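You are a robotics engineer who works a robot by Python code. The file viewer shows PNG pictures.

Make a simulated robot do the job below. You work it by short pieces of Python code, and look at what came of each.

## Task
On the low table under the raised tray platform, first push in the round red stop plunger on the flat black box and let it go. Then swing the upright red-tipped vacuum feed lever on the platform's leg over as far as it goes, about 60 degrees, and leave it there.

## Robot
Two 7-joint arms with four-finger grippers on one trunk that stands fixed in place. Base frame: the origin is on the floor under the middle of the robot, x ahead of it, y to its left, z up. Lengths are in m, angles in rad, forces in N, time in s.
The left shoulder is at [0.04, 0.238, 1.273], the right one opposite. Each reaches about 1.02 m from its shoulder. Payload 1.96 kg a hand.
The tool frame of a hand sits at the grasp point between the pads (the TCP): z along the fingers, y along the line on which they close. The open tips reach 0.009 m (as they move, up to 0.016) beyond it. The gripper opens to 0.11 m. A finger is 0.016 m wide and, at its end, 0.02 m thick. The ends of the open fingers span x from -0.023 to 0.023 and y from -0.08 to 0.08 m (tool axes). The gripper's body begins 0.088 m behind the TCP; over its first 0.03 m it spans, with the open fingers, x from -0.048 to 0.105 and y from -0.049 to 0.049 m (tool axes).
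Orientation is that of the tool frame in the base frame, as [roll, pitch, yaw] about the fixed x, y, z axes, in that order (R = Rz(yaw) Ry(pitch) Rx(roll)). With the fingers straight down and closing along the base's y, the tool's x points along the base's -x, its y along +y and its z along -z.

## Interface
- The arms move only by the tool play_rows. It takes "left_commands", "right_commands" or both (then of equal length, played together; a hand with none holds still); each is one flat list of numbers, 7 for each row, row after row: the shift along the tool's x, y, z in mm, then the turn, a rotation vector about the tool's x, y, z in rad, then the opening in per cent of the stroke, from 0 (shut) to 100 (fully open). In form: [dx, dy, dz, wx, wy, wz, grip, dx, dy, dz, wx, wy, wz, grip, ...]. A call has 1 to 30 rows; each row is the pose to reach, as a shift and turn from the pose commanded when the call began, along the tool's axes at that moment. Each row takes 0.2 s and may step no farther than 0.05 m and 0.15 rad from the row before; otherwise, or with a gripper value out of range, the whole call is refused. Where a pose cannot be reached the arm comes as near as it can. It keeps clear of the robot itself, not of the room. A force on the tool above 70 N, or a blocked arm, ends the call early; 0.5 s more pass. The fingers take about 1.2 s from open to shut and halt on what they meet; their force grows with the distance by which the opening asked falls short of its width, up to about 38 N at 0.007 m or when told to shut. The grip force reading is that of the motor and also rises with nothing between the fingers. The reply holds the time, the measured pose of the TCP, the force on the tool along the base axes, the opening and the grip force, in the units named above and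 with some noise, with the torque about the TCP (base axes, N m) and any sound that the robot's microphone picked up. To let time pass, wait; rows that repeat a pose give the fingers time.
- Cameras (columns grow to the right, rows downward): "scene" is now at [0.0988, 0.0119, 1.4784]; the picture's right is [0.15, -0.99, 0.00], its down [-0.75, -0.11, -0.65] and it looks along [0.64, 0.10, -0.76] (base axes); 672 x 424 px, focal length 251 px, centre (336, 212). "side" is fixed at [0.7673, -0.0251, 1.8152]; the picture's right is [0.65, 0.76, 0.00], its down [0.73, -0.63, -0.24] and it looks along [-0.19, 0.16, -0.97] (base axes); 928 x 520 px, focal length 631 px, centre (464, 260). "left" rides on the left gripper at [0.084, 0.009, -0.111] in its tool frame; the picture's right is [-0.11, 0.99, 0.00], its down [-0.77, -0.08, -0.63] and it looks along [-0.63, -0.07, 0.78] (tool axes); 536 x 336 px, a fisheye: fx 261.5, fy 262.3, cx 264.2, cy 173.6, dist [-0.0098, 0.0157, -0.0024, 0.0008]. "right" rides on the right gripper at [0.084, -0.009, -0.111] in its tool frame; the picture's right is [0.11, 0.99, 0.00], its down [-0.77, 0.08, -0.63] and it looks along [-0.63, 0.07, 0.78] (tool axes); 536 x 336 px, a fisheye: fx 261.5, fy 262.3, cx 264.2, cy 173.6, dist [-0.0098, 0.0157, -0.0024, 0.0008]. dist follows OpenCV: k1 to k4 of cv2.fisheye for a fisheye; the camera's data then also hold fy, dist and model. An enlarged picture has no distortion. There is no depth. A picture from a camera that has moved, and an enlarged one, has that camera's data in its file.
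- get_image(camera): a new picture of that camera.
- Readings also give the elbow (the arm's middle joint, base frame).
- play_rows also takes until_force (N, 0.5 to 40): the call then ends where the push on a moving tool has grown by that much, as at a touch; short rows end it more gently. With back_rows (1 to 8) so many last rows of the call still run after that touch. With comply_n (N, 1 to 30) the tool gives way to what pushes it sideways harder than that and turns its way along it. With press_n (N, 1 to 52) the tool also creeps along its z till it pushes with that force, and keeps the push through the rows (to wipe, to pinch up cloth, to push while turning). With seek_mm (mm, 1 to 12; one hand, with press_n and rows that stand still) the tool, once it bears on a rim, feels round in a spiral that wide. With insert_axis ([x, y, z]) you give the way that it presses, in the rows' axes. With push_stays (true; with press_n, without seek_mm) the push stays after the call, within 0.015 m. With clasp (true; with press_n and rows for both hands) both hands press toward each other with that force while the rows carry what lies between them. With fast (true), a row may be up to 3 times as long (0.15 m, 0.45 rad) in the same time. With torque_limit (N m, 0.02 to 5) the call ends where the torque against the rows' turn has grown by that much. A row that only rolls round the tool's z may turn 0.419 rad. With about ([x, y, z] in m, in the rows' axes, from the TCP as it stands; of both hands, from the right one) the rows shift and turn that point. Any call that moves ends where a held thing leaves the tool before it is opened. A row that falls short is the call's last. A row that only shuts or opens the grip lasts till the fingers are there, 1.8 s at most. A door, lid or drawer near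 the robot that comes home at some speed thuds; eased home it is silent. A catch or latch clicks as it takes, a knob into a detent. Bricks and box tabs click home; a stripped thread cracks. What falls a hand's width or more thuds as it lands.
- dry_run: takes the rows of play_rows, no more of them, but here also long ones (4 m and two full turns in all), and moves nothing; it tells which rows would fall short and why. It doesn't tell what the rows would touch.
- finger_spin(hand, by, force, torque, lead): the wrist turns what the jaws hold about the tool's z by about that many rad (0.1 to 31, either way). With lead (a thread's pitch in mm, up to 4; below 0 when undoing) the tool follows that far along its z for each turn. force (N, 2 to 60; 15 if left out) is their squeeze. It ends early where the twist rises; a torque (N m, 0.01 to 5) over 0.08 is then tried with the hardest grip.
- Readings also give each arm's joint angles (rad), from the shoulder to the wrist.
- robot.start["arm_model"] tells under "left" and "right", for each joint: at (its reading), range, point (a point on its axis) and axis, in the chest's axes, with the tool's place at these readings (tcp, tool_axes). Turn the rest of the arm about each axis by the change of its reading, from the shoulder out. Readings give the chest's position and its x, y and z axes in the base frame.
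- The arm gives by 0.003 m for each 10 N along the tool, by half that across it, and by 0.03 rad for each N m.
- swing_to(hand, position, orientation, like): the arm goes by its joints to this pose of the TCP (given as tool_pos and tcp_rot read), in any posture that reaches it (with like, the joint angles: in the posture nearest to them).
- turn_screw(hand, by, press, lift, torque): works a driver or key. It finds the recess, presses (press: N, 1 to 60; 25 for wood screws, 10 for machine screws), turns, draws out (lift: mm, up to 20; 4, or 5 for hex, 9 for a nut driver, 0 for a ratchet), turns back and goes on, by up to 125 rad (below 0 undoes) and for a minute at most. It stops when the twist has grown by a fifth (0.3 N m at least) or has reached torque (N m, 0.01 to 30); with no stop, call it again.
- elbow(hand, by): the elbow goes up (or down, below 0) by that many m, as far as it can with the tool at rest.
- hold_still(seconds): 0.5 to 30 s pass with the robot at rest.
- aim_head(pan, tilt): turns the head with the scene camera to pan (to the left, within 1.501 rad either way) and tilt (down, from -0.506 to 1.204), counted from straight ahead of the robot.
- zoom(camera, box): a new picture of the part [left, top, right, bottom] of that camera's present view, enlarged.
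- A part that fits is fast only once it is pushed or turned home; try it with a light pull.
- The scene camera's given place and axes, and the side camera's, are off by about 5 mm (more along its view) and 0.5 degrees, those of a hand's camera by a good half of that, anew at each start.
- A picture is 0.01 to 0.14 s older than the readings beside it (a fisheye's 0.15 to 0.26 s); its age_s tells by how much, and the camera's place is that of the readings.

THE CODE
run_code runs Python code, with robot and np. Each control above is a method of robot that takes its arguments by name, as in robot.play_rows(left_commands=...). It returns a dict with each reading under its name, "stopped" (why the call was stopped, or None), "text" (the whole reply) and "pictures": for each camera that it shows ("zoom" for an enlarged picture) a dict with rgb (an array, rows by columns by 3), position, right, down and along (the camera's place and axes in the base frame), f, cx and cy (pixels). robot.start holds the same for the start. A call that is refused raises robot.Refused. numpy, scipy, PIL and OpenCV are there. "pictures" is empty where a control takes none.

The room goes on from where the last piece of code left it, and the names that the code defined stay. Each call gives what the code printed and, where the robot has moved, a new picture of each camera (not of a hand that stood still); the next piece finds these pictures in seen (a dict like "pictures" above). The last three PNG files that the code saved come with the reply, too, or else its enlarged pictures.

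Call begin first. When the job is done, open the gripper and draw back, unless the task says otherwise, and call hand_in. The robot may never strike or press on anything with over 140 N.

Request:
begin()

```text
The code runs in /workdir/runs/start0.
time: 0.0
left_tool_pos: [0.452, 0.2738, 1.1335]
left_tcp_rot: [3.141, 0.0, -2.974]
left_contact_force: [-0.6, -0.1, 0.5]
left_wrist_torque: [0.02, 0.02, 0.01]
left_gripper_width: 0.1101
left_gripper_force: 0.0
left_joint angles: [1.794, 0.977, -1.587, 2.208, -2.03, 1.998, -2.4]
left_elbow: [0.3102, 0.5859, 1.3308]
right_tool_pos: [0.4292, -0.1236, 1.1673]
right_tcp_rot: [3.138, 0.0, -2.979]
right_contact_force: [0.0, -1.0, 0.2]
right_wrist_torque: [0.0, -0.01, -0.03]
right_gripper_width: 0.1099
right_gripper_force: 0.0
right_joint angles: [1.803, 0.616, -1.478, 2.203, -1.95, 2.007, -2.365]
right_elbow: [0.4083, -0.4665, 1.3615]
chest position: [0.0006, -0.0006, 1.2738]
chest axes: [[1.0, 0.0, 0.0], [0.0, 1.0, 0.0], [0.0, 0.0, 1.0]]
head pan, tilt: [0.15, 0.864]
at 0 s; pictures: scene, right, left, side
```

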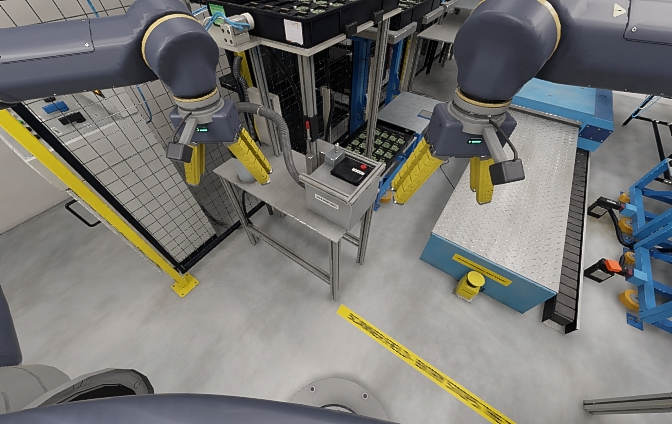

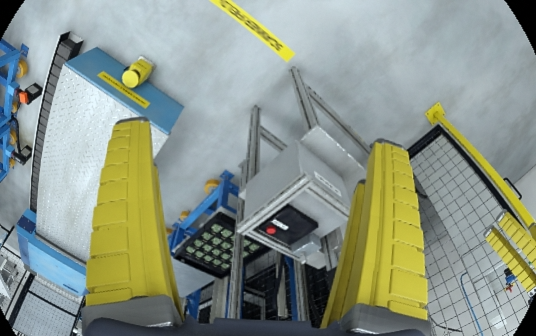

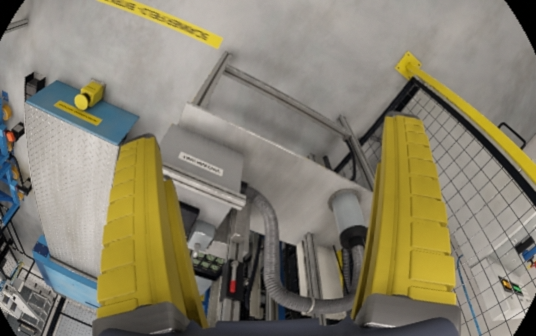

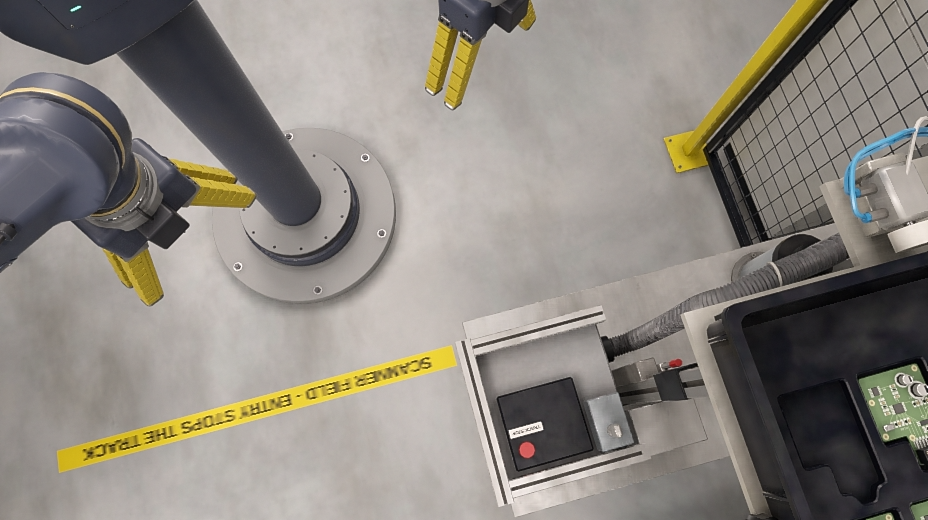

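```python
import pickle
from PIL import Image
print(robot.start.keys())
for k,p in robot.start['pictures'].items():
    print(k,{a:b for a,b in p.items() if a!='rgb'})
print(robot.start['arm_model'])
z1=robot.zoom(camera='scene',box=[270,100,400,220])
z2=robot.zoom(camera='side',box=[480,320,730,500])
z3=robot.zoom(camera='left',box=[180,200,290,320])
```

```text
dict_keys(['stopped', 'text', 'time', 'left_tool_pos', 'left_tcp_rot', 'left_contact_force', 'left_wrist_torque', 'left_gripper_width', 'left_gripper_force', 'left_joint angles', 'left_elbow', 'right_tool_pos', 'right_tcp_rot', 'right_contact_force', 'right_wrist_torque', 'right_gripper_width', 'right_gripper_force', 'right_joint angles', 'right_elbow', 'chest position', 'chest axes', 'head pan, tilt', 'pictures', 'arm_model'])
scene {'position': array([0.0988, 0.0119, 1.4784]), 'right': array([ 0.1497, -0.9887,  0.    ]), 'down': array([-0.7518, -0.1138, -0.6495]), 'along': array([ 0.6422,  0.0972, -0.7604]), 'f': 251.4, 'cx': 336.0, 'cy': 212.0, 'age_s': 0.019}
right {'position': array([ 0.3478, -0.1468,  1.2785]), 'right': array([-0.268 ,  0.9634,  0.0021]), 'down': array([0.7493, 0.2072, 0.629 ]), 'along': array([ 0.6055,  0.1701, -0.7774]), 'f': 261.5, 'cx': 264.2, 'cy': 173.6, 'fy': 262.3, 'dist': array([-0.0098,  0.0157, -0.0024,  0.0008]), 'model': 'fisheye', 'age_s': 0.229}
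left {'position': array([0.3674, 0.2687, 1.242 ]), 'right': array([-0.0622,  0.9981, -0.0013]), 'down': array([0.7751, 0.0491, 0.6299]), 'along': array([ 0.6287,  0.0382, -0.7767]), 'f': 261.5, 'cx': 264.2, 'cy': 173.6, 'fy': 262.3, 'dist': array([-0.0098,  0.0157, -0.0024,  0.0008]), 'model': 'fisheye', 'age_s': 0.186}
side {'position': array([ 0.7673, -0.0251,  1.8152]), 'right': array([0.6544, 0.7561, 0.    ]), 'down': array([ 0.7331, -0.6345, -0.2448]), 'along': array([-0.1851,  0.1602, -0.9696]), 'f': 630.7, 'cx': 464.0, 'cy': 260.0, 'age_s': 0.075}
{'left': {'at': [1.79367, 0.97704, -1.58598, 2.20767, -2.03017, 1.99893, -2.3993], 'range': [[-1.15192, 2.96706], [-0.40143, 2.56563], [-2.56563, 2.56563], [0.03491, 2.51327], [-2.86234, 2.86234], [-2.86234, 2.86234], [-3.00197, 3.00197]], 'point': [[0.04, 0.1611, 0.0], [0.04, 0.2383, 0.0], [0.1124, 0.3483, 0.0164], [0.3083, 0.5866, 0.0603], [0.3748, 0.494, 0.0737], [0.4514, 0.2738, 0.0881], [0.4514, 0.2738, 0.0331]], 'axis': [[0.0, -1.0, 0.0], [-0.2211, 0.0, 0.9753], [-0.5457, -0.8288, -0.1237], [0.2087, 0.0085, -0.9779], [-0.3279, 0.9427, -0.0618], [0.471, 0.7272, 0.4994], [0.0003, 0.0008, 1.0]], 'slides': [False, False, False, False, False, False, False], 'tcp': [0.4514, 0.2736, -0.1397], 'tool_axes': [[-0.986, -0.1668, 0.0005], [-0.1667, 0.986, -0.0007], [-0.0003, -0.0008, -1.0]]}, 'right': {'at': [1.8024, 0.61558, -1.47917, 2.20243, -1.94883, 2.00661, -2.36475], 'range': [[-1.15192, 2.96706], [-0.40143, 2.56563], [-2.56563, 2.56563], [0.03491, 2.51327], [-2.86234, 2.86234], [-2.86234, 2.86234], [-3.00197, 3.00197]], 'point': [[0.04, -0.1611, 0.0], [0.04, -0.2383, 0.0], [0.1455, -0.315, 0.0249], [0.4094, -0.467, 0.0902], [0.4374, -0.3569, 0.107], [0.4294, -0.124, 0.1229], [0.4293, -0.1239, 0.0679]], 'axis': [[0.0, -1.0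, 0.0], [0.2295, 0.0, -0.9733], [0.7946, -0.5775, 0.1874], [-0.28, -0.0748, 0.9571], [-0.0344, 0.9971, 0.0678], [-0.6998, 0.5114, -0.4988], [-0.0009, 0.0015, -1.0]], 'slides': [False, False, False, False, False, False, False], 'tcp': [0.4292, -0.1237, -0.105], 'tool_axes': [[-0.9867, -0.1626, 0.0006], [-0.1626, 0.9867, 0.0016], [-0.0009, 0.0015, -1.0]]}}
at 0 s; pictures: 002_zoom.png, 003_zoom.png, 004_zoom.png
```

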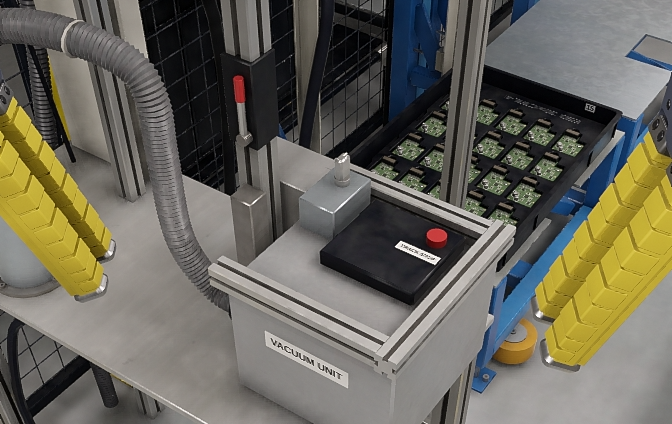

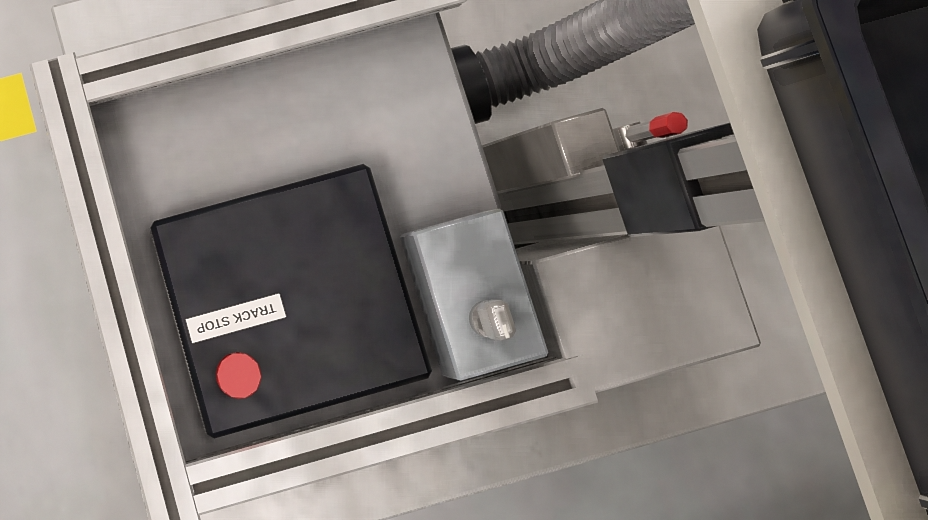

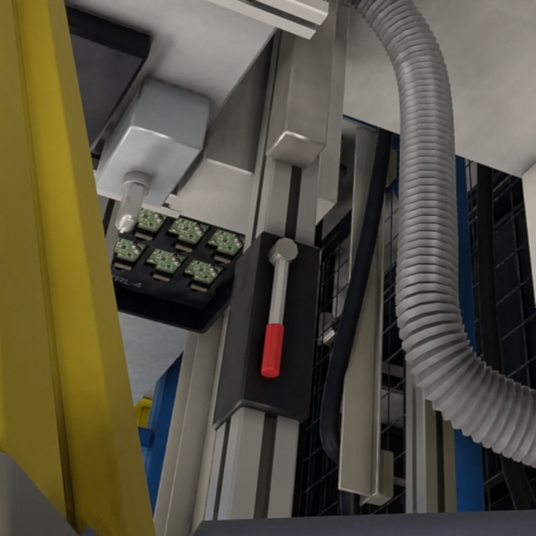

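```python
import cv2
from scipy.spatial.transform import Rotation as Rot
np.set_printoptions(precision=4,suppress=True)
def ray(p,u,v):
    if p.get('model')=='fisheye':
        K=np.array([[p['f'],0,p['cx']],[0,p['fy'],p['cy']],[0,0,1]])
        x,y=cv2.fisheye.undistortPoints(np.array([[[u,v]]],float),K,np.array(p['dist']))[0,0]
    else:
        x=(u-p['cx'])/p['f'];y=(v-p['cy'])/p.get('fy',p['f'])
    d=x*np.array(p['right'])+y*np.array(p['down'])+np.array(p['along'])
    return np.array(p['position']),d/np.linalg.norm(d)
def proj(p,X):
    d=np.array(X)-p['position']
    c=np.array([d@p['right'],d@p['down'],d@p['along']])
    if p.get('model')=='fisheye':
        K=np.array([[p['f'],0,p['cx']],[0,p['fy'],p['cy']],[0,0,1]])
        return cv2.fisheye.distortPoints(np.array([[[c[0]/c[2],c[1]/c[2]]]]),K,np.array(p['dist']))[0,0]
    return np.array([p['cx']+p['f']*c[0]/c[2],p['cy']+p.get('fy',p['f'])*c[1]/c[2]])
def tri(*obs):
    A=np.zeros((3,3));b=np.zeros(3);R=[]
    for p,u,v in obs:
        o,d=ray(p,u,v);M=np.eye(3)-np.outer(d,d);A+=M;b+=M@o;R.append((o,M))
    X=np.linalg.solve(A,b)
    return X,[round(float(np.linalg.norm(M@(X-o))),4) for o,M in R]
def onz(p,u,v,z):
    o,d=ray(p,u,v);return o+d*(z-o[2])/d[2]
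Z1,Z2,Z3=[z['pictures']['zoom'] for z in (z1,z2,z3)]
for Z in (Z1,Z2,Z3): print({a:b for a,b in Z.items() if a!='rgb'},Z['rgb'].shape)
S=robot.start['pictures']
print('button',tri((Z1,436,235),(Z2,239,376),(S['right'],271,231)))
print('tip',tri((Z1,238,78),(Z2,677,123),(Z3,270,371)))
print('pivot',tri((Z1,243,140),(Z2,628,135),(Z3,284,250)))
z4=robot.zoom(camera='right',box=[230,180,340,290])
z5=robot.zoom(camera='scene',box=[285,105,335,165])
z6=robot.zoom(camera='side',box=[610,335,730,425])
```

```text
{'position': array([0.0988, 0.0119, 1.4784]), 'right': array([ 0.1497, -0.9887,  0.    ]), 'down': array([-0.7518, -0.1138, -0.6495]), 'along': array([ 0.6422,  0.0972, -0.7604]), 'f': 888.2, 'cx': 339.5, 'cy': 395.7, 'age_s': 0.019} (424, 672, 3)
{'position': array([ 0.7673, -0.0251,  1.8152]), 'right': array([0.6544, 0.7561, 0.    ]), 'down': array([ 0.7331, -0.6345, -0.2448]), 'along': array([-0.1851,  0.1602, -0.9696]), 'f': 1822.0, 'cx': 56.7, 'cy': -173.3, 'age_s': 0.075} (520, 928, 3)
{'position': array([0.3674, 0.2687, 1.242 ]), 'right': array([-0.0622,  0.9981, -0.0013]), 'down': array([0.7751, 0.0491, 0.6299]), 'along': array([ 0.6287,  0.0382, -0.7767]), 'f': 973.6, 'cx': 396.8, 'cy': -98.8, 'age_s': 0.186} (536, 536, 3)
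button (array([0.8614, 0.0175, 0.8556]), [0.0062, 0.0019, 0.0047])
tip (array([0.8945, 0.2327, 1.0011]), [0.0071, 0.004, 0.005])
pivot (array([0.894 , 0.2334, 0.93  ]), [0.0068, 0.0045, 0.0048])
at 0 s; pictures: 005_zoom.png, 006_zoom.png, 007_zoom.png
```

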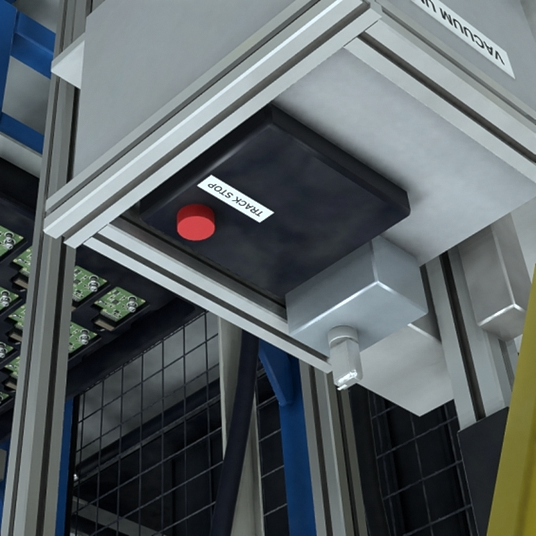

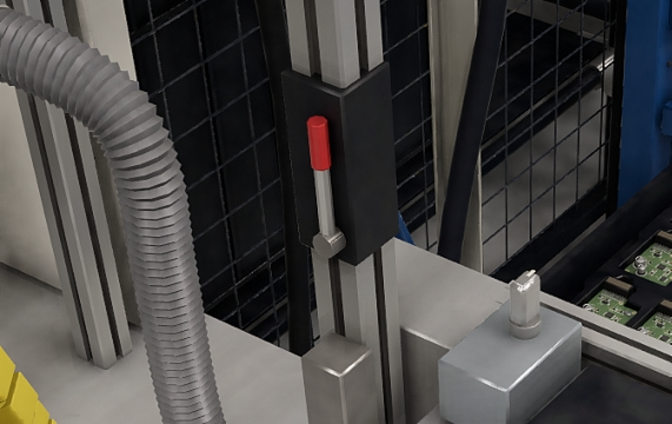

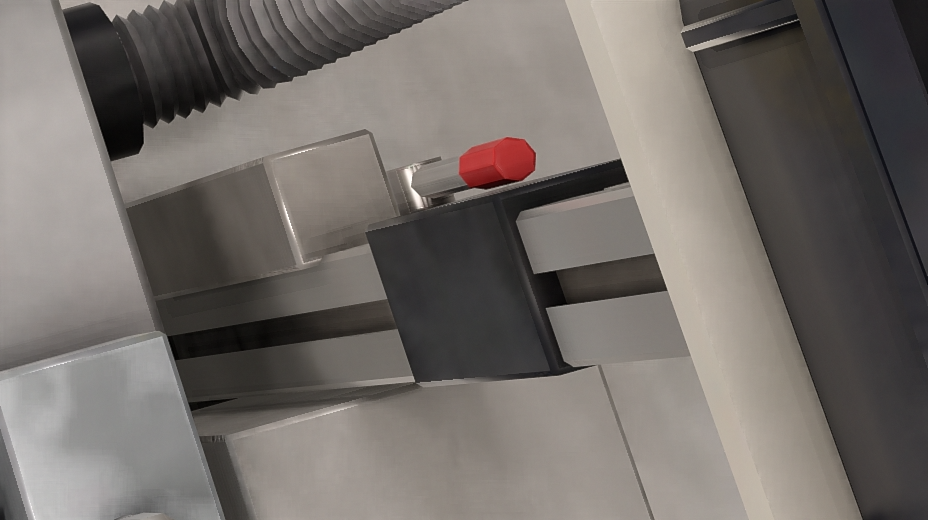

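```python
Z4,Z5,Z6=[z['pictures']['zoom'] for z in (z4,z5,z6)]
print('button',tri((Z1,436,235),(Z2,239,376),(Z4,196,226)))
print('box near-right',tri((Z1,411,298),(Z2,153,224),(Z4,272,115)))
print('box near-left',tri((Z1,320,251),(Z2,368,167),(Z4,410,210)))
for uv in [(153,224),(368,167),(430,374),(211,436)]: print(onz(Z2,*uv,0.845))
print('nipple',tri((Z1,343,158),(Z2,501,320),(Z4,348,380),(Z3,126,224)))
print('frame corner', tri((Z1,515,227),(Z4,45,232)))
print('frame corner near', tri((Z1,388,367),(Z2,35,63),(Z4,381,14)))
print('frame left end', tri((Z1,209,268),(Z3,327,8)))
z7=robot.zoom(camera='scene',box=[200,0,440,150])
z8=robot.zoom(camera='side',box=[600,100,928,520])
```

```text
button (array([0.8613, 0.0177, 0.8552]), [0.0064, 0.002, 0.0049])
box near-right (array([0.7766, 0.036 , 0.8392]), [0.0055, 0.0021, 0.0041])
box near-left (array([0.8288, 0.1403, 0.8433]), [0.0069, 0.0019, 0.0055])
[0.7762 0.0335 0.845 ]
[0.8281 0.1382 0.845 ]
[0.9247 0.0907 0.845 ]
[ 0.8739 -0.014   0.845 ]
nipple (array([0.9222, 0.1305, 0.8975]), [0.0075, 0.003, 0.0028, 0.0039])
frame corner (array([ 0.9128, -0.0649,  0.8368]), [0.0039, 0.0039])
frame corner near (array([0.6716, 0.0487, 0.8555]), [0.0044, 0.0079, 0.0057])
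frame left end (array([0.7687, 0.2524, 0.856 ]), [0.0066, 0.0066])
at 0 s; pictures: 008_zoom.png, 009_zoom.png
```

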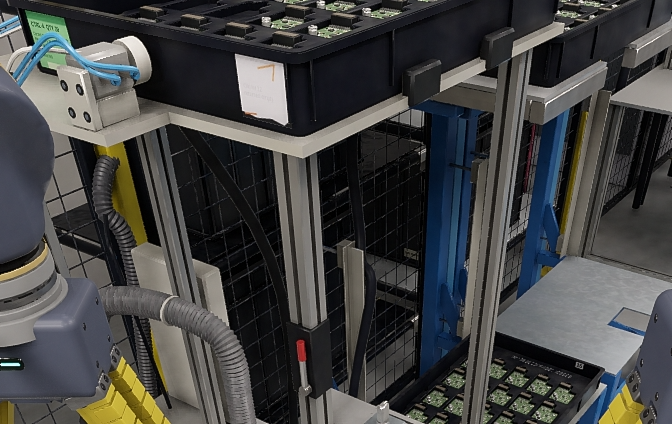

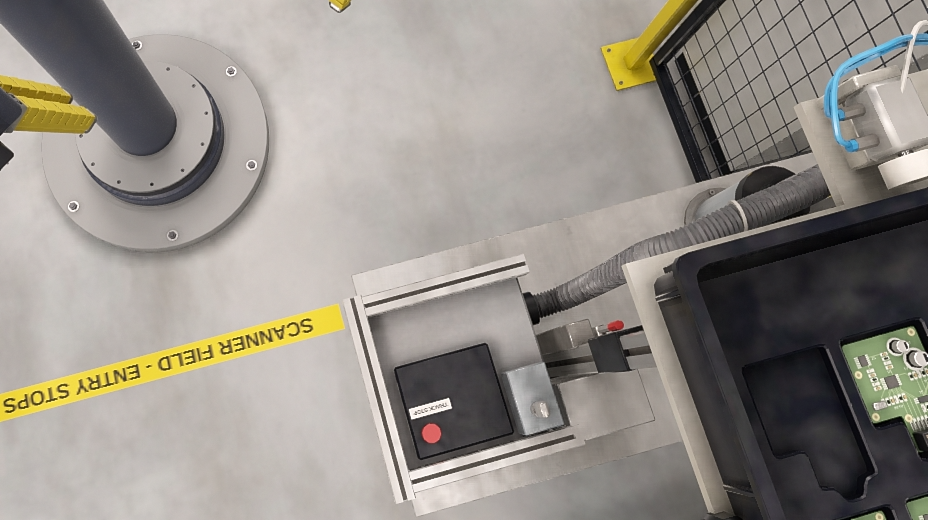

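```python
Z7,Z8=[z['pictures']['zoom'] for z in (z7,z8)]
print('plat corner',tri((Z7,302,146),(Z8,622,265)))
print('plat notch',tri((Z7,168,111),(Z8,834,207)))
print('plat ext corner',tri((Z7,108,130),(Z8,794,104)))
print('hose tie',tri((Z7,168,308),(Z8,740,212)))
for uv in [(622,265),(712,510)]: print(onz(Z8,*uv,1.22))
print('tip',tri((Z5,317,121),(Z6,513,160),(Z3,270,371)))
print('pivot',tri((Z5,323,247),(Z3,284,250)))
print('steel block top',tri((Z5,338,352),(Z6,331,196),(Z3,295,147)))
print('black block', tri((Z5,341,92),(Z6,504,195),(Z3,241,405)))
def Rm(r): return Rot.from_euler('xyz',r).as_matrix()
print(Rm(robot.start['right_tcp_rot']))
```

```text
plat corner (array([0.8255, 0.1907, 1.2479]), [0.006, 0.006])
plat notch (array([0.898 , 0.3448, 1.2486]), [0.0083, 0.0083])
plat ext corner (array([0.8234, 0.3791, 1.2523]), [0.006, 0.006])
hose tie (array([0.8872, 0.3945, 1.0427]), [0.0042, 0.0042])
[0.829  0.1947 1.22  ]
[0.9949 0.1165 1.22  ]
tip (array([0.8944, 0.2326, 1.001 ]), [0.0071, 0.0042, 0.005])
pivot (array([0.8865, 0.2358, 0.9347]), [0.005, 0.005])
steel block top (array([0.8918, 0.2336, 0.8602]), [0.0078, 0.0038, 0.0065])
black block (array([0.8958, 0.2196, 1.0179]), [0.0062, 0.0034, 0.0044])
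[[-0.9868 -0.1619 -0.0006]
 [-0.1619  0.9868  0.0035]
 [ 0.      0.0036 -1.    ]]
at 0 s; pictures: none, as the robot has not moved
```

```python
last={'r':robot.start}
def pose(h,r=None):
    r=r or last['r']
    return np.array(r[h+'_tool_pos'],float),Rm(r[h+'_tcp_rot'])
def frame(az,tilt,roll=0):
    # tilt from straight down toward azimuth az (deg); camera (tool +x) on top/forward at roll=0
    az,t=np.radians([az,tilt]);h=np.array([np.cos(az),np.sin(az),0]);up=np.array([0,0,1.])
    z=h*np.sin(t)-up*np.cos(t);x=h*np.cos(t)+up*np.sin(t);y=np.cross(z,x)
    return np.c_[x,y,z]@Rot.from_rotvec([0,0,np.radians(roll)]).as_matrix()
def rows_to(p0,R0,p1,R1,grip,step=0.03,astep=0.1,n=None):
    d=R0.T@(np.array(p1)-p0);w=Rot.from_matrix(R0.T@R1).as_rotvec()
    n=n or max(1,int(np.ceil(max(np.linalg.norm(d)/step,np.linalg.norm(w)/astep))))
    out=[]
    for i in range(1,n+1): out+=list(d*1000*i/n)+list(w*i/n)+[grip]
    return [float(x) for x in out]
def show(r,h):
    print('t',r['time'],'stopped',r['stopped'],'pos',r[h+'_tool_pos'],'rot',r[h+'_tcp_rot'],'F',r[h+'_contact_force'],'T',r[h+'_wrist_torque'],'w',r[h+'_gripper_width'],'gf',r[h+'_gripper_force'],'q',r[h+'_joint angles'],'elb',r[h+'_elbow'])
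def play(h,rows,**k):
    r=robot.play_rows(**{h+'_commands':rows},**k);last['r']=r;return r
def move(h,p1,R1,grip,step=0.03,astep=0.1,n=None,**k):
    p0,R0=pose(h);r=play(h,rows_to(p0,R0,p1,R1,grip,step,astep,n),**k);show(r,h);return r
def dry(h,p1,R1,grip=0,n=None):
    p0,R0=pose(h);r=robot.dry_run(**{h+'_commands':rows_to(p0,R0,p1,R1,grip,0.05,0.15,n)});print(r['text'])
B=np.array([0.8613,0.0177,0.8552])
for tilt in (30,35,40,45):
    print(tilt);dry('right',B+[0,0,0.005],frame(17,tilt),n=25)
```

```text
30
every row is in reach
35
every row is in reach
40
every row is in reach
45
every row is in reach
at 0 s; pictures: scene, side
```

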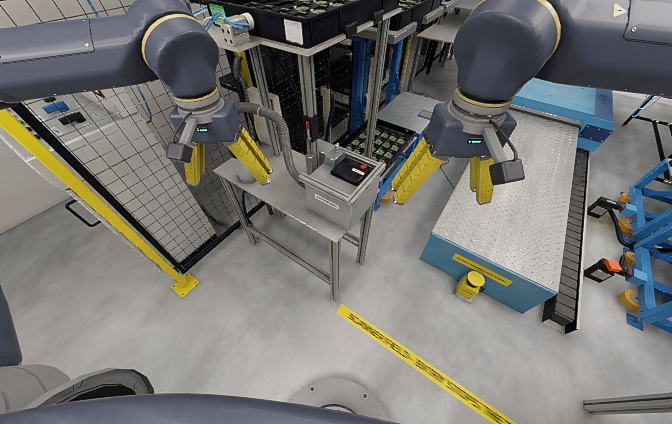

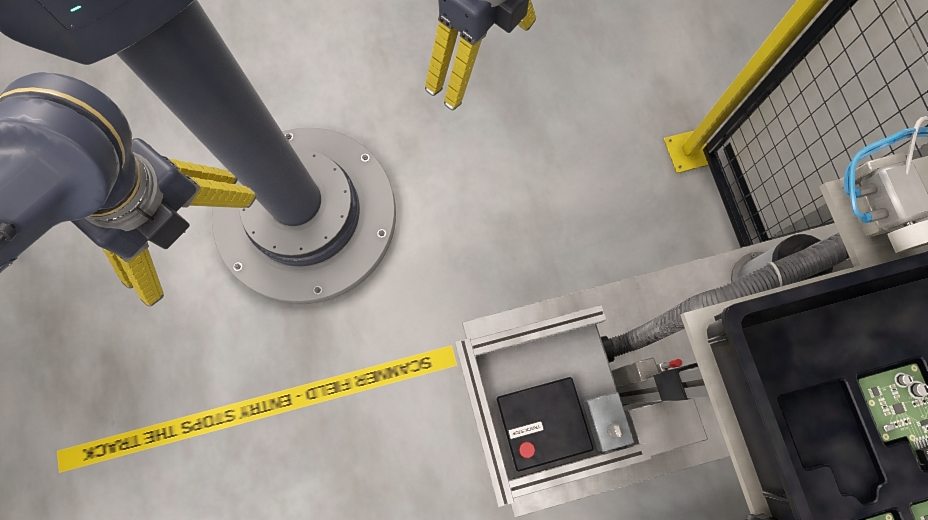

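```python
p0,R0=pose('right')
r=move('right',p0+[0.03,0,0],frame(17,0),100,n=22)
r=move('right',[0.76,-0.03,1.0],frame(17,35),100)
```

```text
t 5.0 stopped None pos [0.4577, -0.1242, 1.1682] rot [3.139, 0.001, 0.298] F [0.7, 0.9, -0.5] T [-0.04, 0.01, -0.01] w 0.1099 gf 0.0 q [1.566, 0.562, -1.197, 2.117, -2.302, 2.423, 0.361] elb [0.4276, -0.4481, 1.2848]
t 7.9 stopped None pos [0.7602, -0.0291, 0.9998] rot [-3.141, -0.607, 0.292] F [0.3, 0.2, 0.5] T [0.0, -0.01, -0.02] w 0.1099 gf 0.5 q [1.34, 0.354, -1.429, 1.489, -2.663, 1.433, 0.489] elb [0.4554, -0.3596, 1.1811]
at 8 s; pictures: scene, right, side
```

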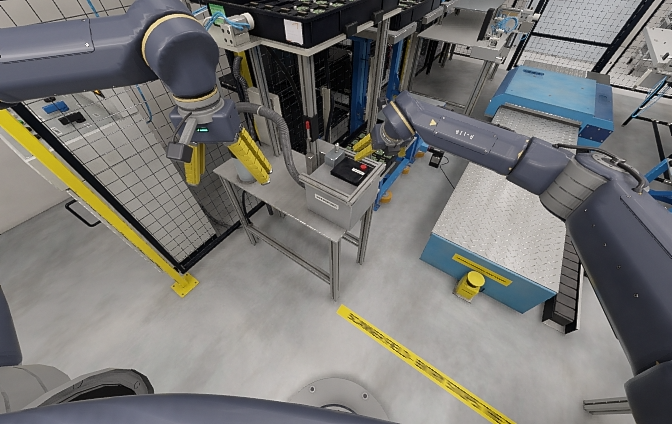

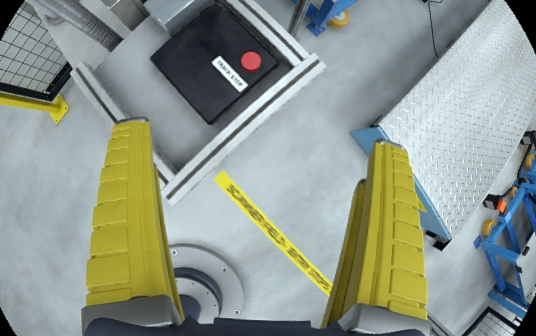

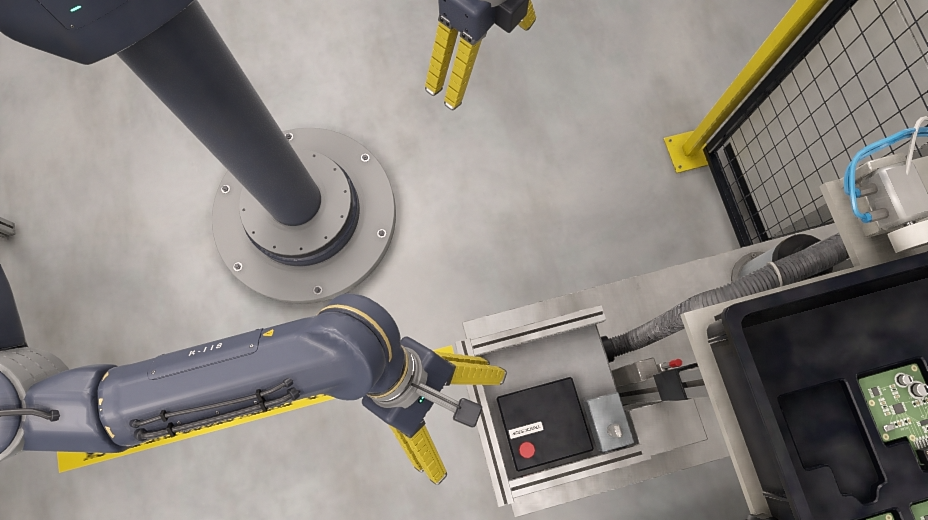

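```python
def zoom_at(cam,X,half,p=None):
    p=p or robot.get_image(camera=cam)['pictures'][cam]
    u,v=proj(p,X);H,W=p['rgb'].shape[:2]
    l=int(np.clip(u-half,0,W-2*half));t=int(np.clip(v-half,0,H-2*half))
    return robot.zoom(camera=cam,box=[l,t,l+2*half,t+2*half])['pictures']['zoom']
def red(p,minarea=20):
    a=p['rgb'].astype(int);m=((a[...,0]>1.6*a[...,1]+10)&(a[...,0]>1.5*a[...,2]+10)&(a[...,0]>60)).astype(np.uint8)
    n,l,st,c=cv2.connectedComponentsWithStats(m)
    return [(c[i].round(1),st[i]) for i in range(1,n) if st[i][4]>=minarea]
A1=zoom_at('right',B,45);print(red(A1),proj(A1,B))
r=move('right',[0.845,0.012,0.94],frame(17,35),100)
A2=zoom_at('right',B,55);print(red(A2),proj(A2,B))
```

```text
[(array([275.4, 305.8]), array([ 227,  250,   98,  114, 8899], dtype=int32))] [276.4431 299.9302]
t 9.2 stopped None pos [0.845, 0.0128, 0.9407] rot [-3.141, -0.611, 0.3] F [0.3, -0.3, 0.4] T [0.0, -0.01, 0.04] w 0.1099 gf 0.1 q [1.3, 0.122, -1.431, 0.97, -2.524, 1.164, 0.335] elb [0.467, -0.2616, 1.1582]
[(array([268.1, 301. ]), array([  210,   243,   117,   118, 10775], dtype=int32))] [272.2905 282.7822]
at 9 s; pictures: scene, right, side, 019_zoom.png, 022_zoom.png
```

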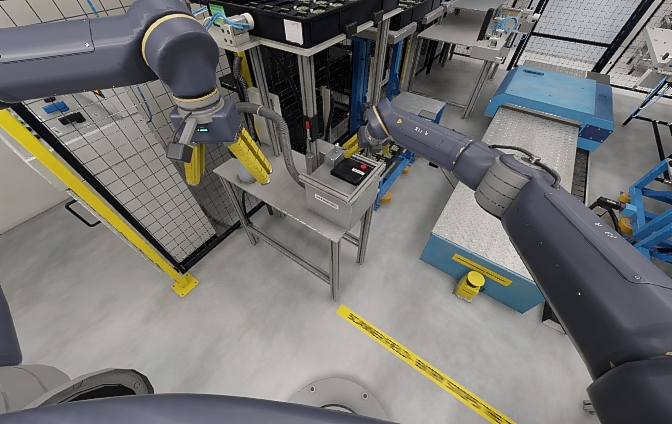

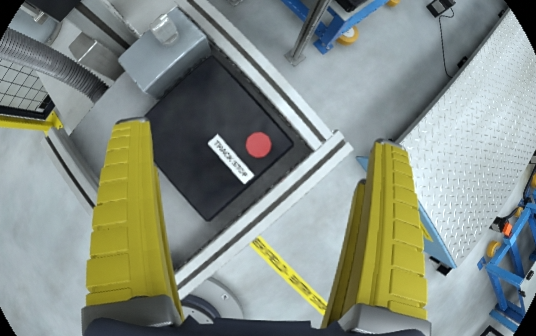

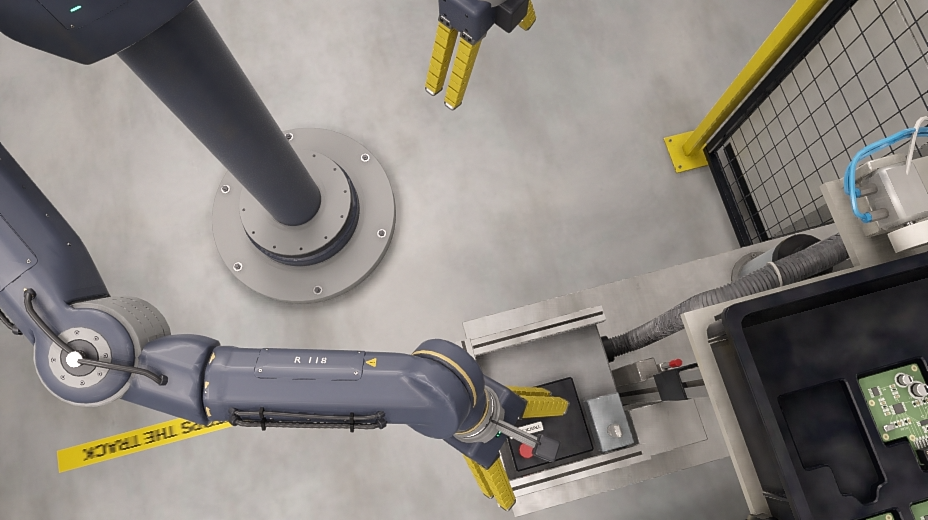

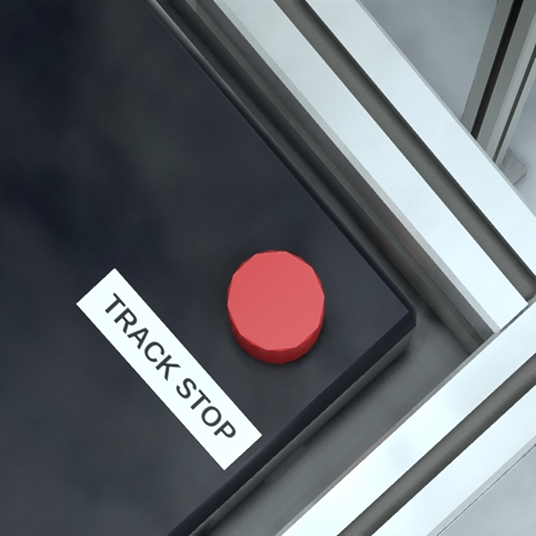

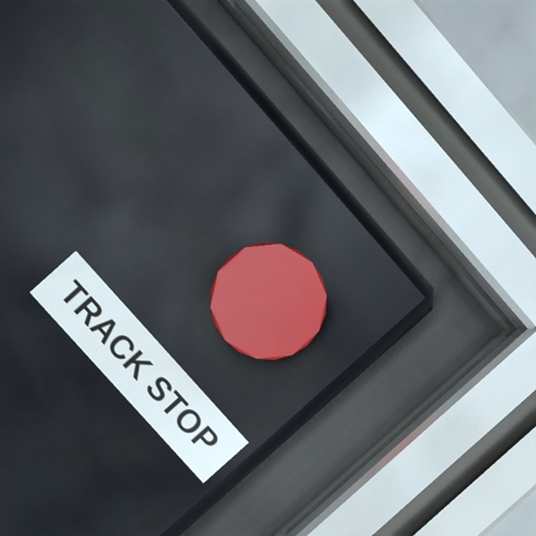

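```python
print(tri((A1,276,299),(A2,268,301)))
print(tri((A1,276,299),(A2,268,301),(Z4,196,226)))
print(tri((A1,276,299),(A2,268,301),(Z4,196,226),(Z2,239,376)))
print('label corner',tri((A1,261,435),(A2,248,442),(Z4,197,185)),tri((A1,226,470),(A2,203,483),(Z4,211,175)))
print('rail corner',tri((A1,500,331),(A2,528,328)))
p0,R0=pose('right')
r=move('right',p0,R0,0,n=1)
T1=zoom_at('right',p0,70)
T2=zoom_at('side',p0,60)
T3=zoom_at('left',p0,45)
```

```text
(array([0.8576, 0.0169, 0.8657]), [0.0005, 0.0005])
(array([0.86  , 0.017 , 0.8518]), [0.0027, 0.002, 0.0016])
(array([0.8604, 0.0168, 0.8516]), [0.0027, 0.0023, 0.0014, 0.0009])
label corner (array([0.8332, 0.0099, 0.8443]), [0.0022, 0.0017, 0.0016]) (array([0.8225, 0.0148, 0.8446]), [0.0021, 0.0017, 0.0014])
rail corner (array([ 0.8722, -0.0301,  0.8596]), [0.0014, 0.0014])
t 10.6 stopped None pos [0.8468, 0.0135, 0.9415] rot [-3.138, -0.613, 0.302] F [0.0, 0.5, -0.2] T [0.01, -0.01, 0.01] w 0.0 gf 29.2 q [1.3, 0.122, -1.431, 0.969, -2.525, 1.162, 0.335] elb [0.467, -0.2616, 1.1582]
at 11 s; pictures: scene, right, side, 026_zoom.png, 028_zoom.png, 030_zoom.png
```

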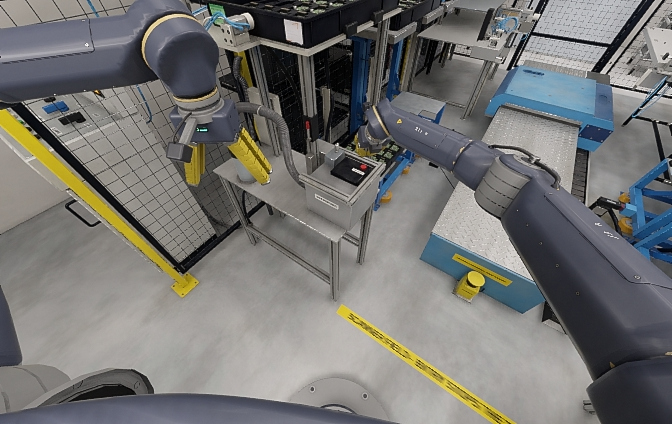

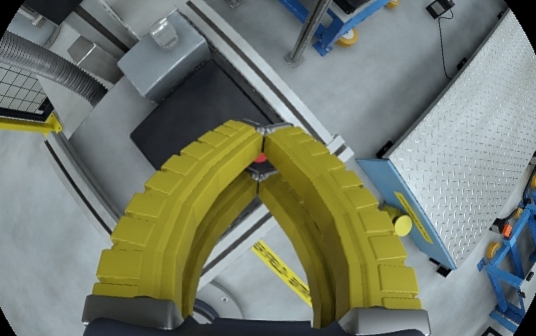

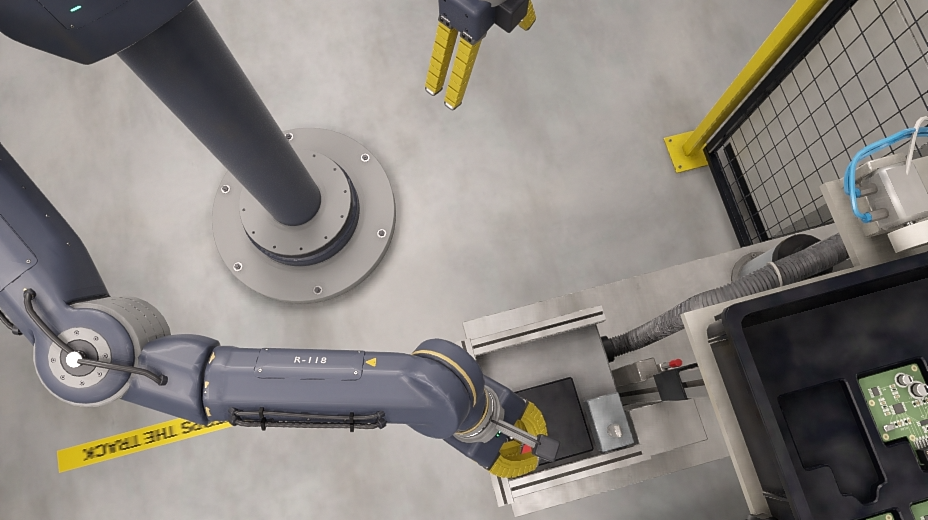

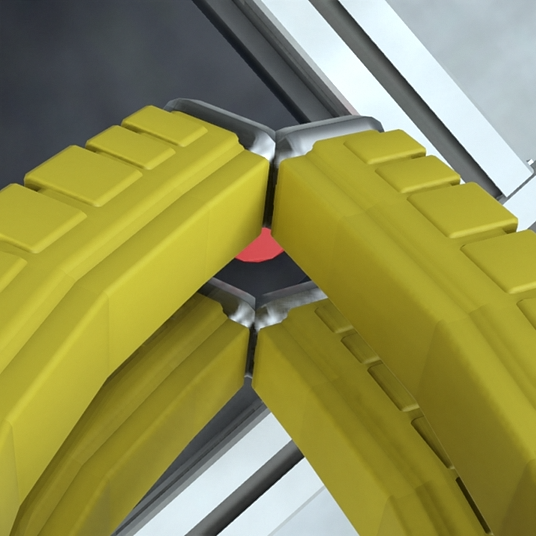

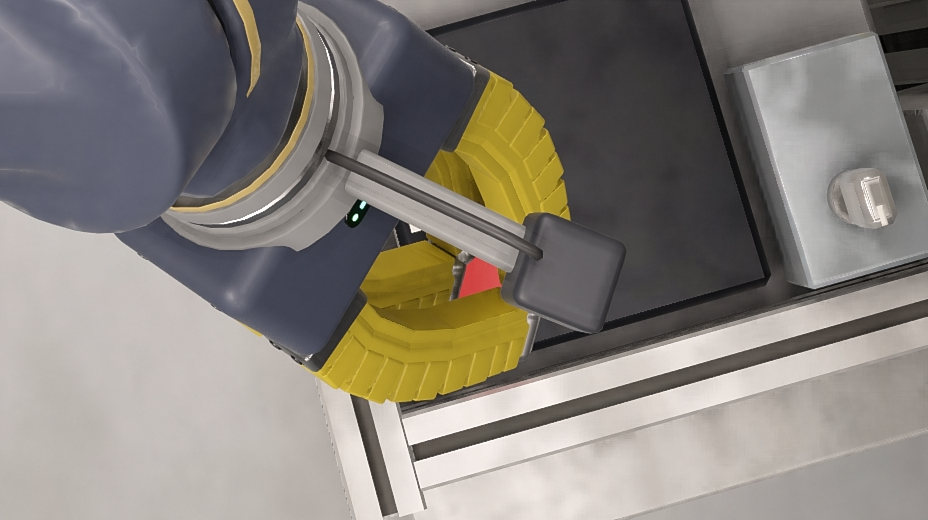

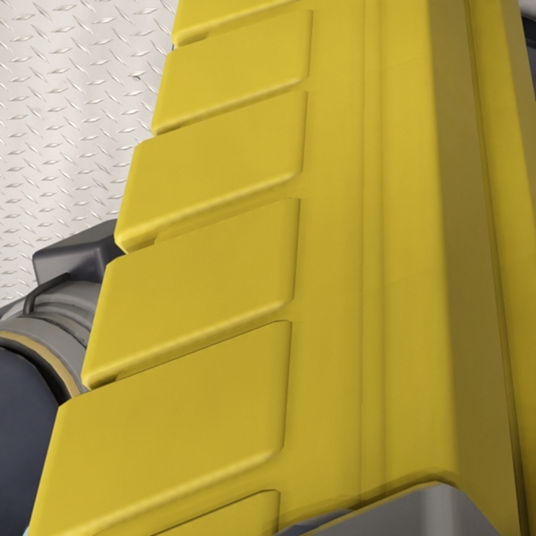

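```python
p0,R0=pose('right')
def tool_on_x(P,u,v,x,p0,R0):
    o,d=ray(P,u,v);o=R0.T@(o-p0);d=R0.T@d
    return o+d*(x-o[0])/d[0]
for uv,x in [((276,132),.021),((168,101),.021),((378,119),.021),((255,305),-.009),((315,281),-.009),((210,281),-.009),((255,325),-.008),((275,160),.023)]:
    print(uv,tool_on_x(T1,*uv,x,p0,R0))
print(R0)
```

```text
(276, 132) [ 0.021  -0.0015  0.0002]
(168, 101) [ 0.021  -0.0162  0.0059]
(378, 119) [0.021  0.0126 0.0066]
(255, 305) [-0.009  -0.0015  0.0007]
(315, 281) [-0.009   0.008   0.0079]
(210, 281) [-0.009  -0.0086  0.0057]
(255, 325) [-0.008  -0.0015 -0.0052]
(275, 160) [ 0.023  -0.002  -0.0104]
[[ 0.7809  0.2994  0.5482]
 [ 0.2433 -0.9541  0.1745]
 [ 0.5753 -0.0029 -0.8179]]
at 11 s; pictures: none, as the robot has not moved
```

```python
B=np.array([0.8595,0.016,0.854])
Rb=frame(17,33,18)
corner=np.array([-0.021,0.014,0.006])
pb=B-Rb@corner
print(pb,Rb)
r=move('right',pb+[0,0,0.022],Rb,0,step=0.015)
print(r['text'])
T1=zoom_at('right',B,60)
T2=zoom_at('scene',B,25)
T3=zoom_at('side',B,45)
```

```text
[0.8739 0.0275 0.8723] [[ 0.8531  0.0302  0.5208]
 [-0.0623 -0.9853  0.1592]
 [ 0.518  -0.1683 -0.8387]]
t 11.8 stopped None pos [0.8742, 0.0251, 0.8931] rot [-2.942, -0.543, -0.083] F [-0.2, 0.8, 1.1] T [-0.04, 0.02, 0.0] w 0.0 gf 28.3 q [1.25, -0.063, -1.319, 0.562, -2.471, 1.052, 0.442] elb [0.4606, -0.1783, 1.1429]
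time: 11.8
left_tool_pos: [0.452, 0.2736, 1.1337]
left_tcp_rot: [3.141, 0.0, -2.974]
left_contact_force: [0.4, 0.1, 0.3]
left_wrist_torque: [0.0, 0.0, -0.03]
left_gripper_width: 0.1101
left_gripper_force: 0.1
left_joint angles: [1.794, 0.977, -1.587, 2.208, -2.03, 1.998, -2.4]
left_elbow: [0.3042, 0.5868, 1.3339]
right_tool_pos: [0.8742, 0.0251, 0.8931]
right_tcp_rot: [-2.942, -0.543, -0.083]
right_contact_force: [-0.2, 0.8, 1.1]
right_wrist_torque: [-0.04, 0.02, 0.0]
right_gripper_width: 0.0
right_gripper_force: 28.3
right_joint angles: [1.25, -0.063, -1.319, 0.562, -2.471, 1.052, 0.442]
right_elbow: [0.4606, -0.1783, 1.1429]
right joints allow a turn about the tool's z of: [2.618, -3.491]
chest position: [0.0005, -0.0008, 1.2738]
chest axes: [[1.0, -0.0001, 0.0], [0.0001, 1.0, 0.0002], [0.0, -0.0002, 1.0]]
head pan, tilt: [0.15, 0.864]
at 12 s; pictures: scene, right, side, 034_zoom.png, 036_zoom.png, 038_zoom.png
```

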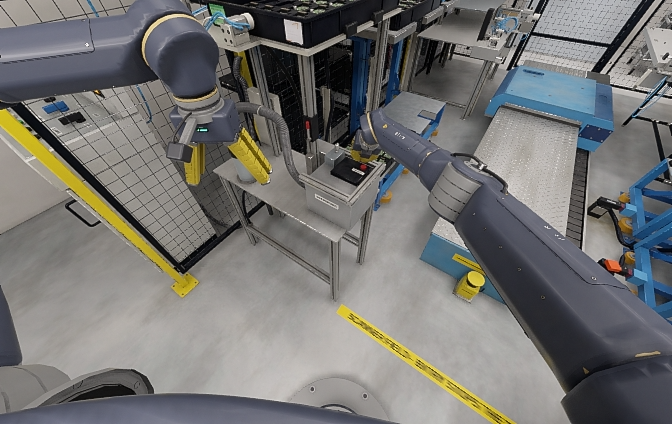

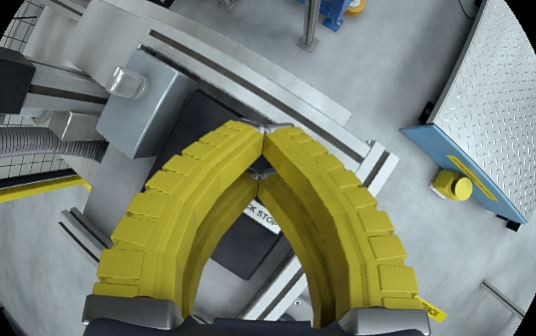

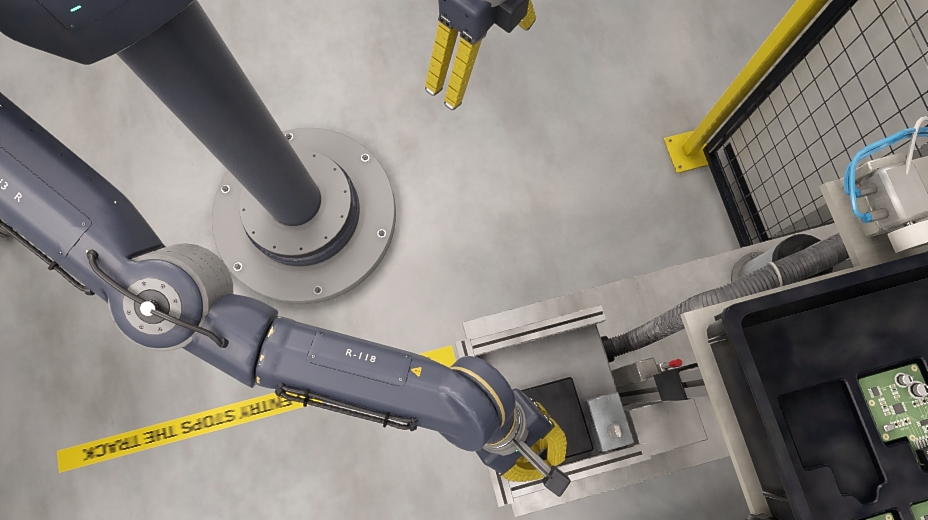

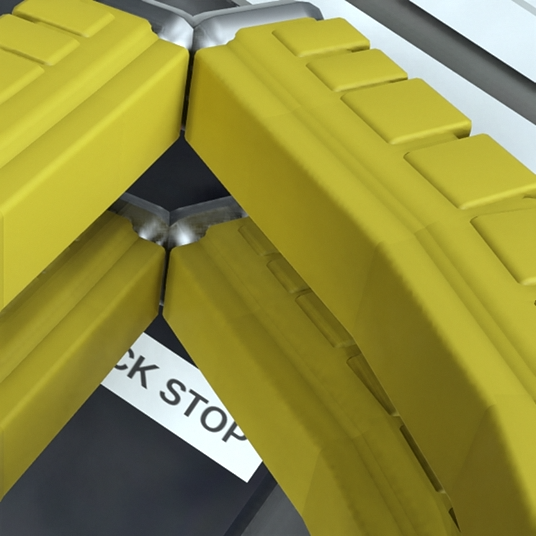

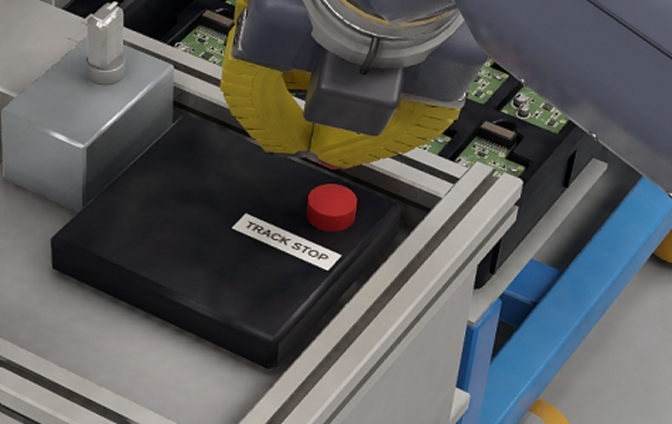

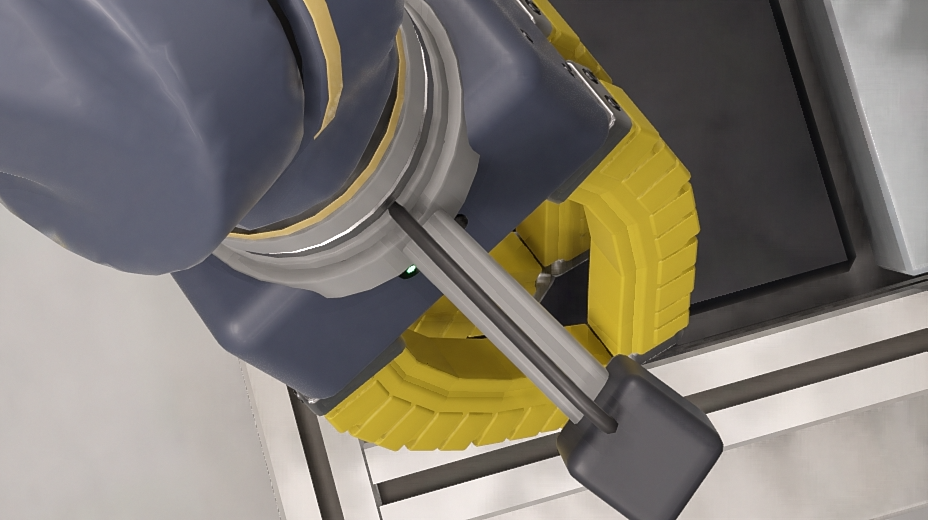

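```python
Rb=frame(17,38,18)
pb=B-Rb@corner
r=move('right',pb+[0,0,0.015],Rb,0,step=0.01)
dry('right',pb+[0,0,-0.02],Rb)
r=robot.hold_still(seconds=0.6);last['r']=r;show(r,'right')
r=move('right',pb+[0,0,-0.006],Rb,0,step=0.0015,until_force=2.5)
print([l for l in r['text'].split('\n') if not l.startswith(('left','chest','head'))])
p0,R0=pose('right');print('corner',p0+R0@corner)
T2=zoom_at('scene',B,18)
```

```text
t 12.4 stopped None pos [0.8704, 0.0281, 0.8884] rot [-2.909, -0.628, -0.087] F [0.1, 1.1, 0.9] T [0.02, -0.01, -0.04] w 0.0 gf 28.7 q [1.225, 0.0, -1.379, 0.703, -2.529, 0.97, 0.597] elb [0.4597, -0.208, 1.1298]
every row is in reach
t 13.0 stopped None pos [0.8702, 0.0277, 0.8881] rot [-2.909, -0.625, -0.084] F [0.5, -0.6, -0.1] T [-0.01, 0.0, -0.01] w 0.0 gf 28.5 q [1.225, 0.0, -1.377, 0.702, -2.525, 0.97, 0.593] elb [0.4571, -0.2082, 1.13]
t 15.6 stopped stopped in row 11 (right hand): the force on the tool changed by as much as was asked; the commanded pose now lies on the row's line, as far along as the tool got pos [0.873, 0.0275, 0.8772] rot [-2.91, -0.627, -0.082] F [0.5, 0.5, 1.2] T [0.0, 0.03, 0.03] w 0.0 gf 28.6 q [1.213, -0.014, -1.372, 0.663, -2.517, 0.944, 0.579] elb [0.4554, -0.1989, 1.125]
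['time: 15.6', 'right_tool_pos: [0.873, 0.0275, 0.8772]', 'right_tcp_rot: [-2.91, -0.627, -0.082]', 'right_contact_force: [0.5, 0.5, 1.2]', 'right_wrist_torque: [0.0, 0.03, 0.03]', 'right_gripper_width: 0.0', 'right_gripper_force: 28.6', 'right_joint angles: [1.213, -0.014, -1.372, 0.663, -2.517, 0.944, 0.579]', 'right_elbow: [0.4554, -0.1989, 1.125]', "right joints allow a turn about the tool's z of: [2.618, -3.84]", 'heard: click', "stopped in row 11 (right hand): the force on the tool changed by as much as was asked; the commanded pose now lies on the row's line, as far along as the tool got"]
corner [0.8603 0.0162 0.8575]
at 16 s; pictures: scene, right, side, 045_zoom.png
```

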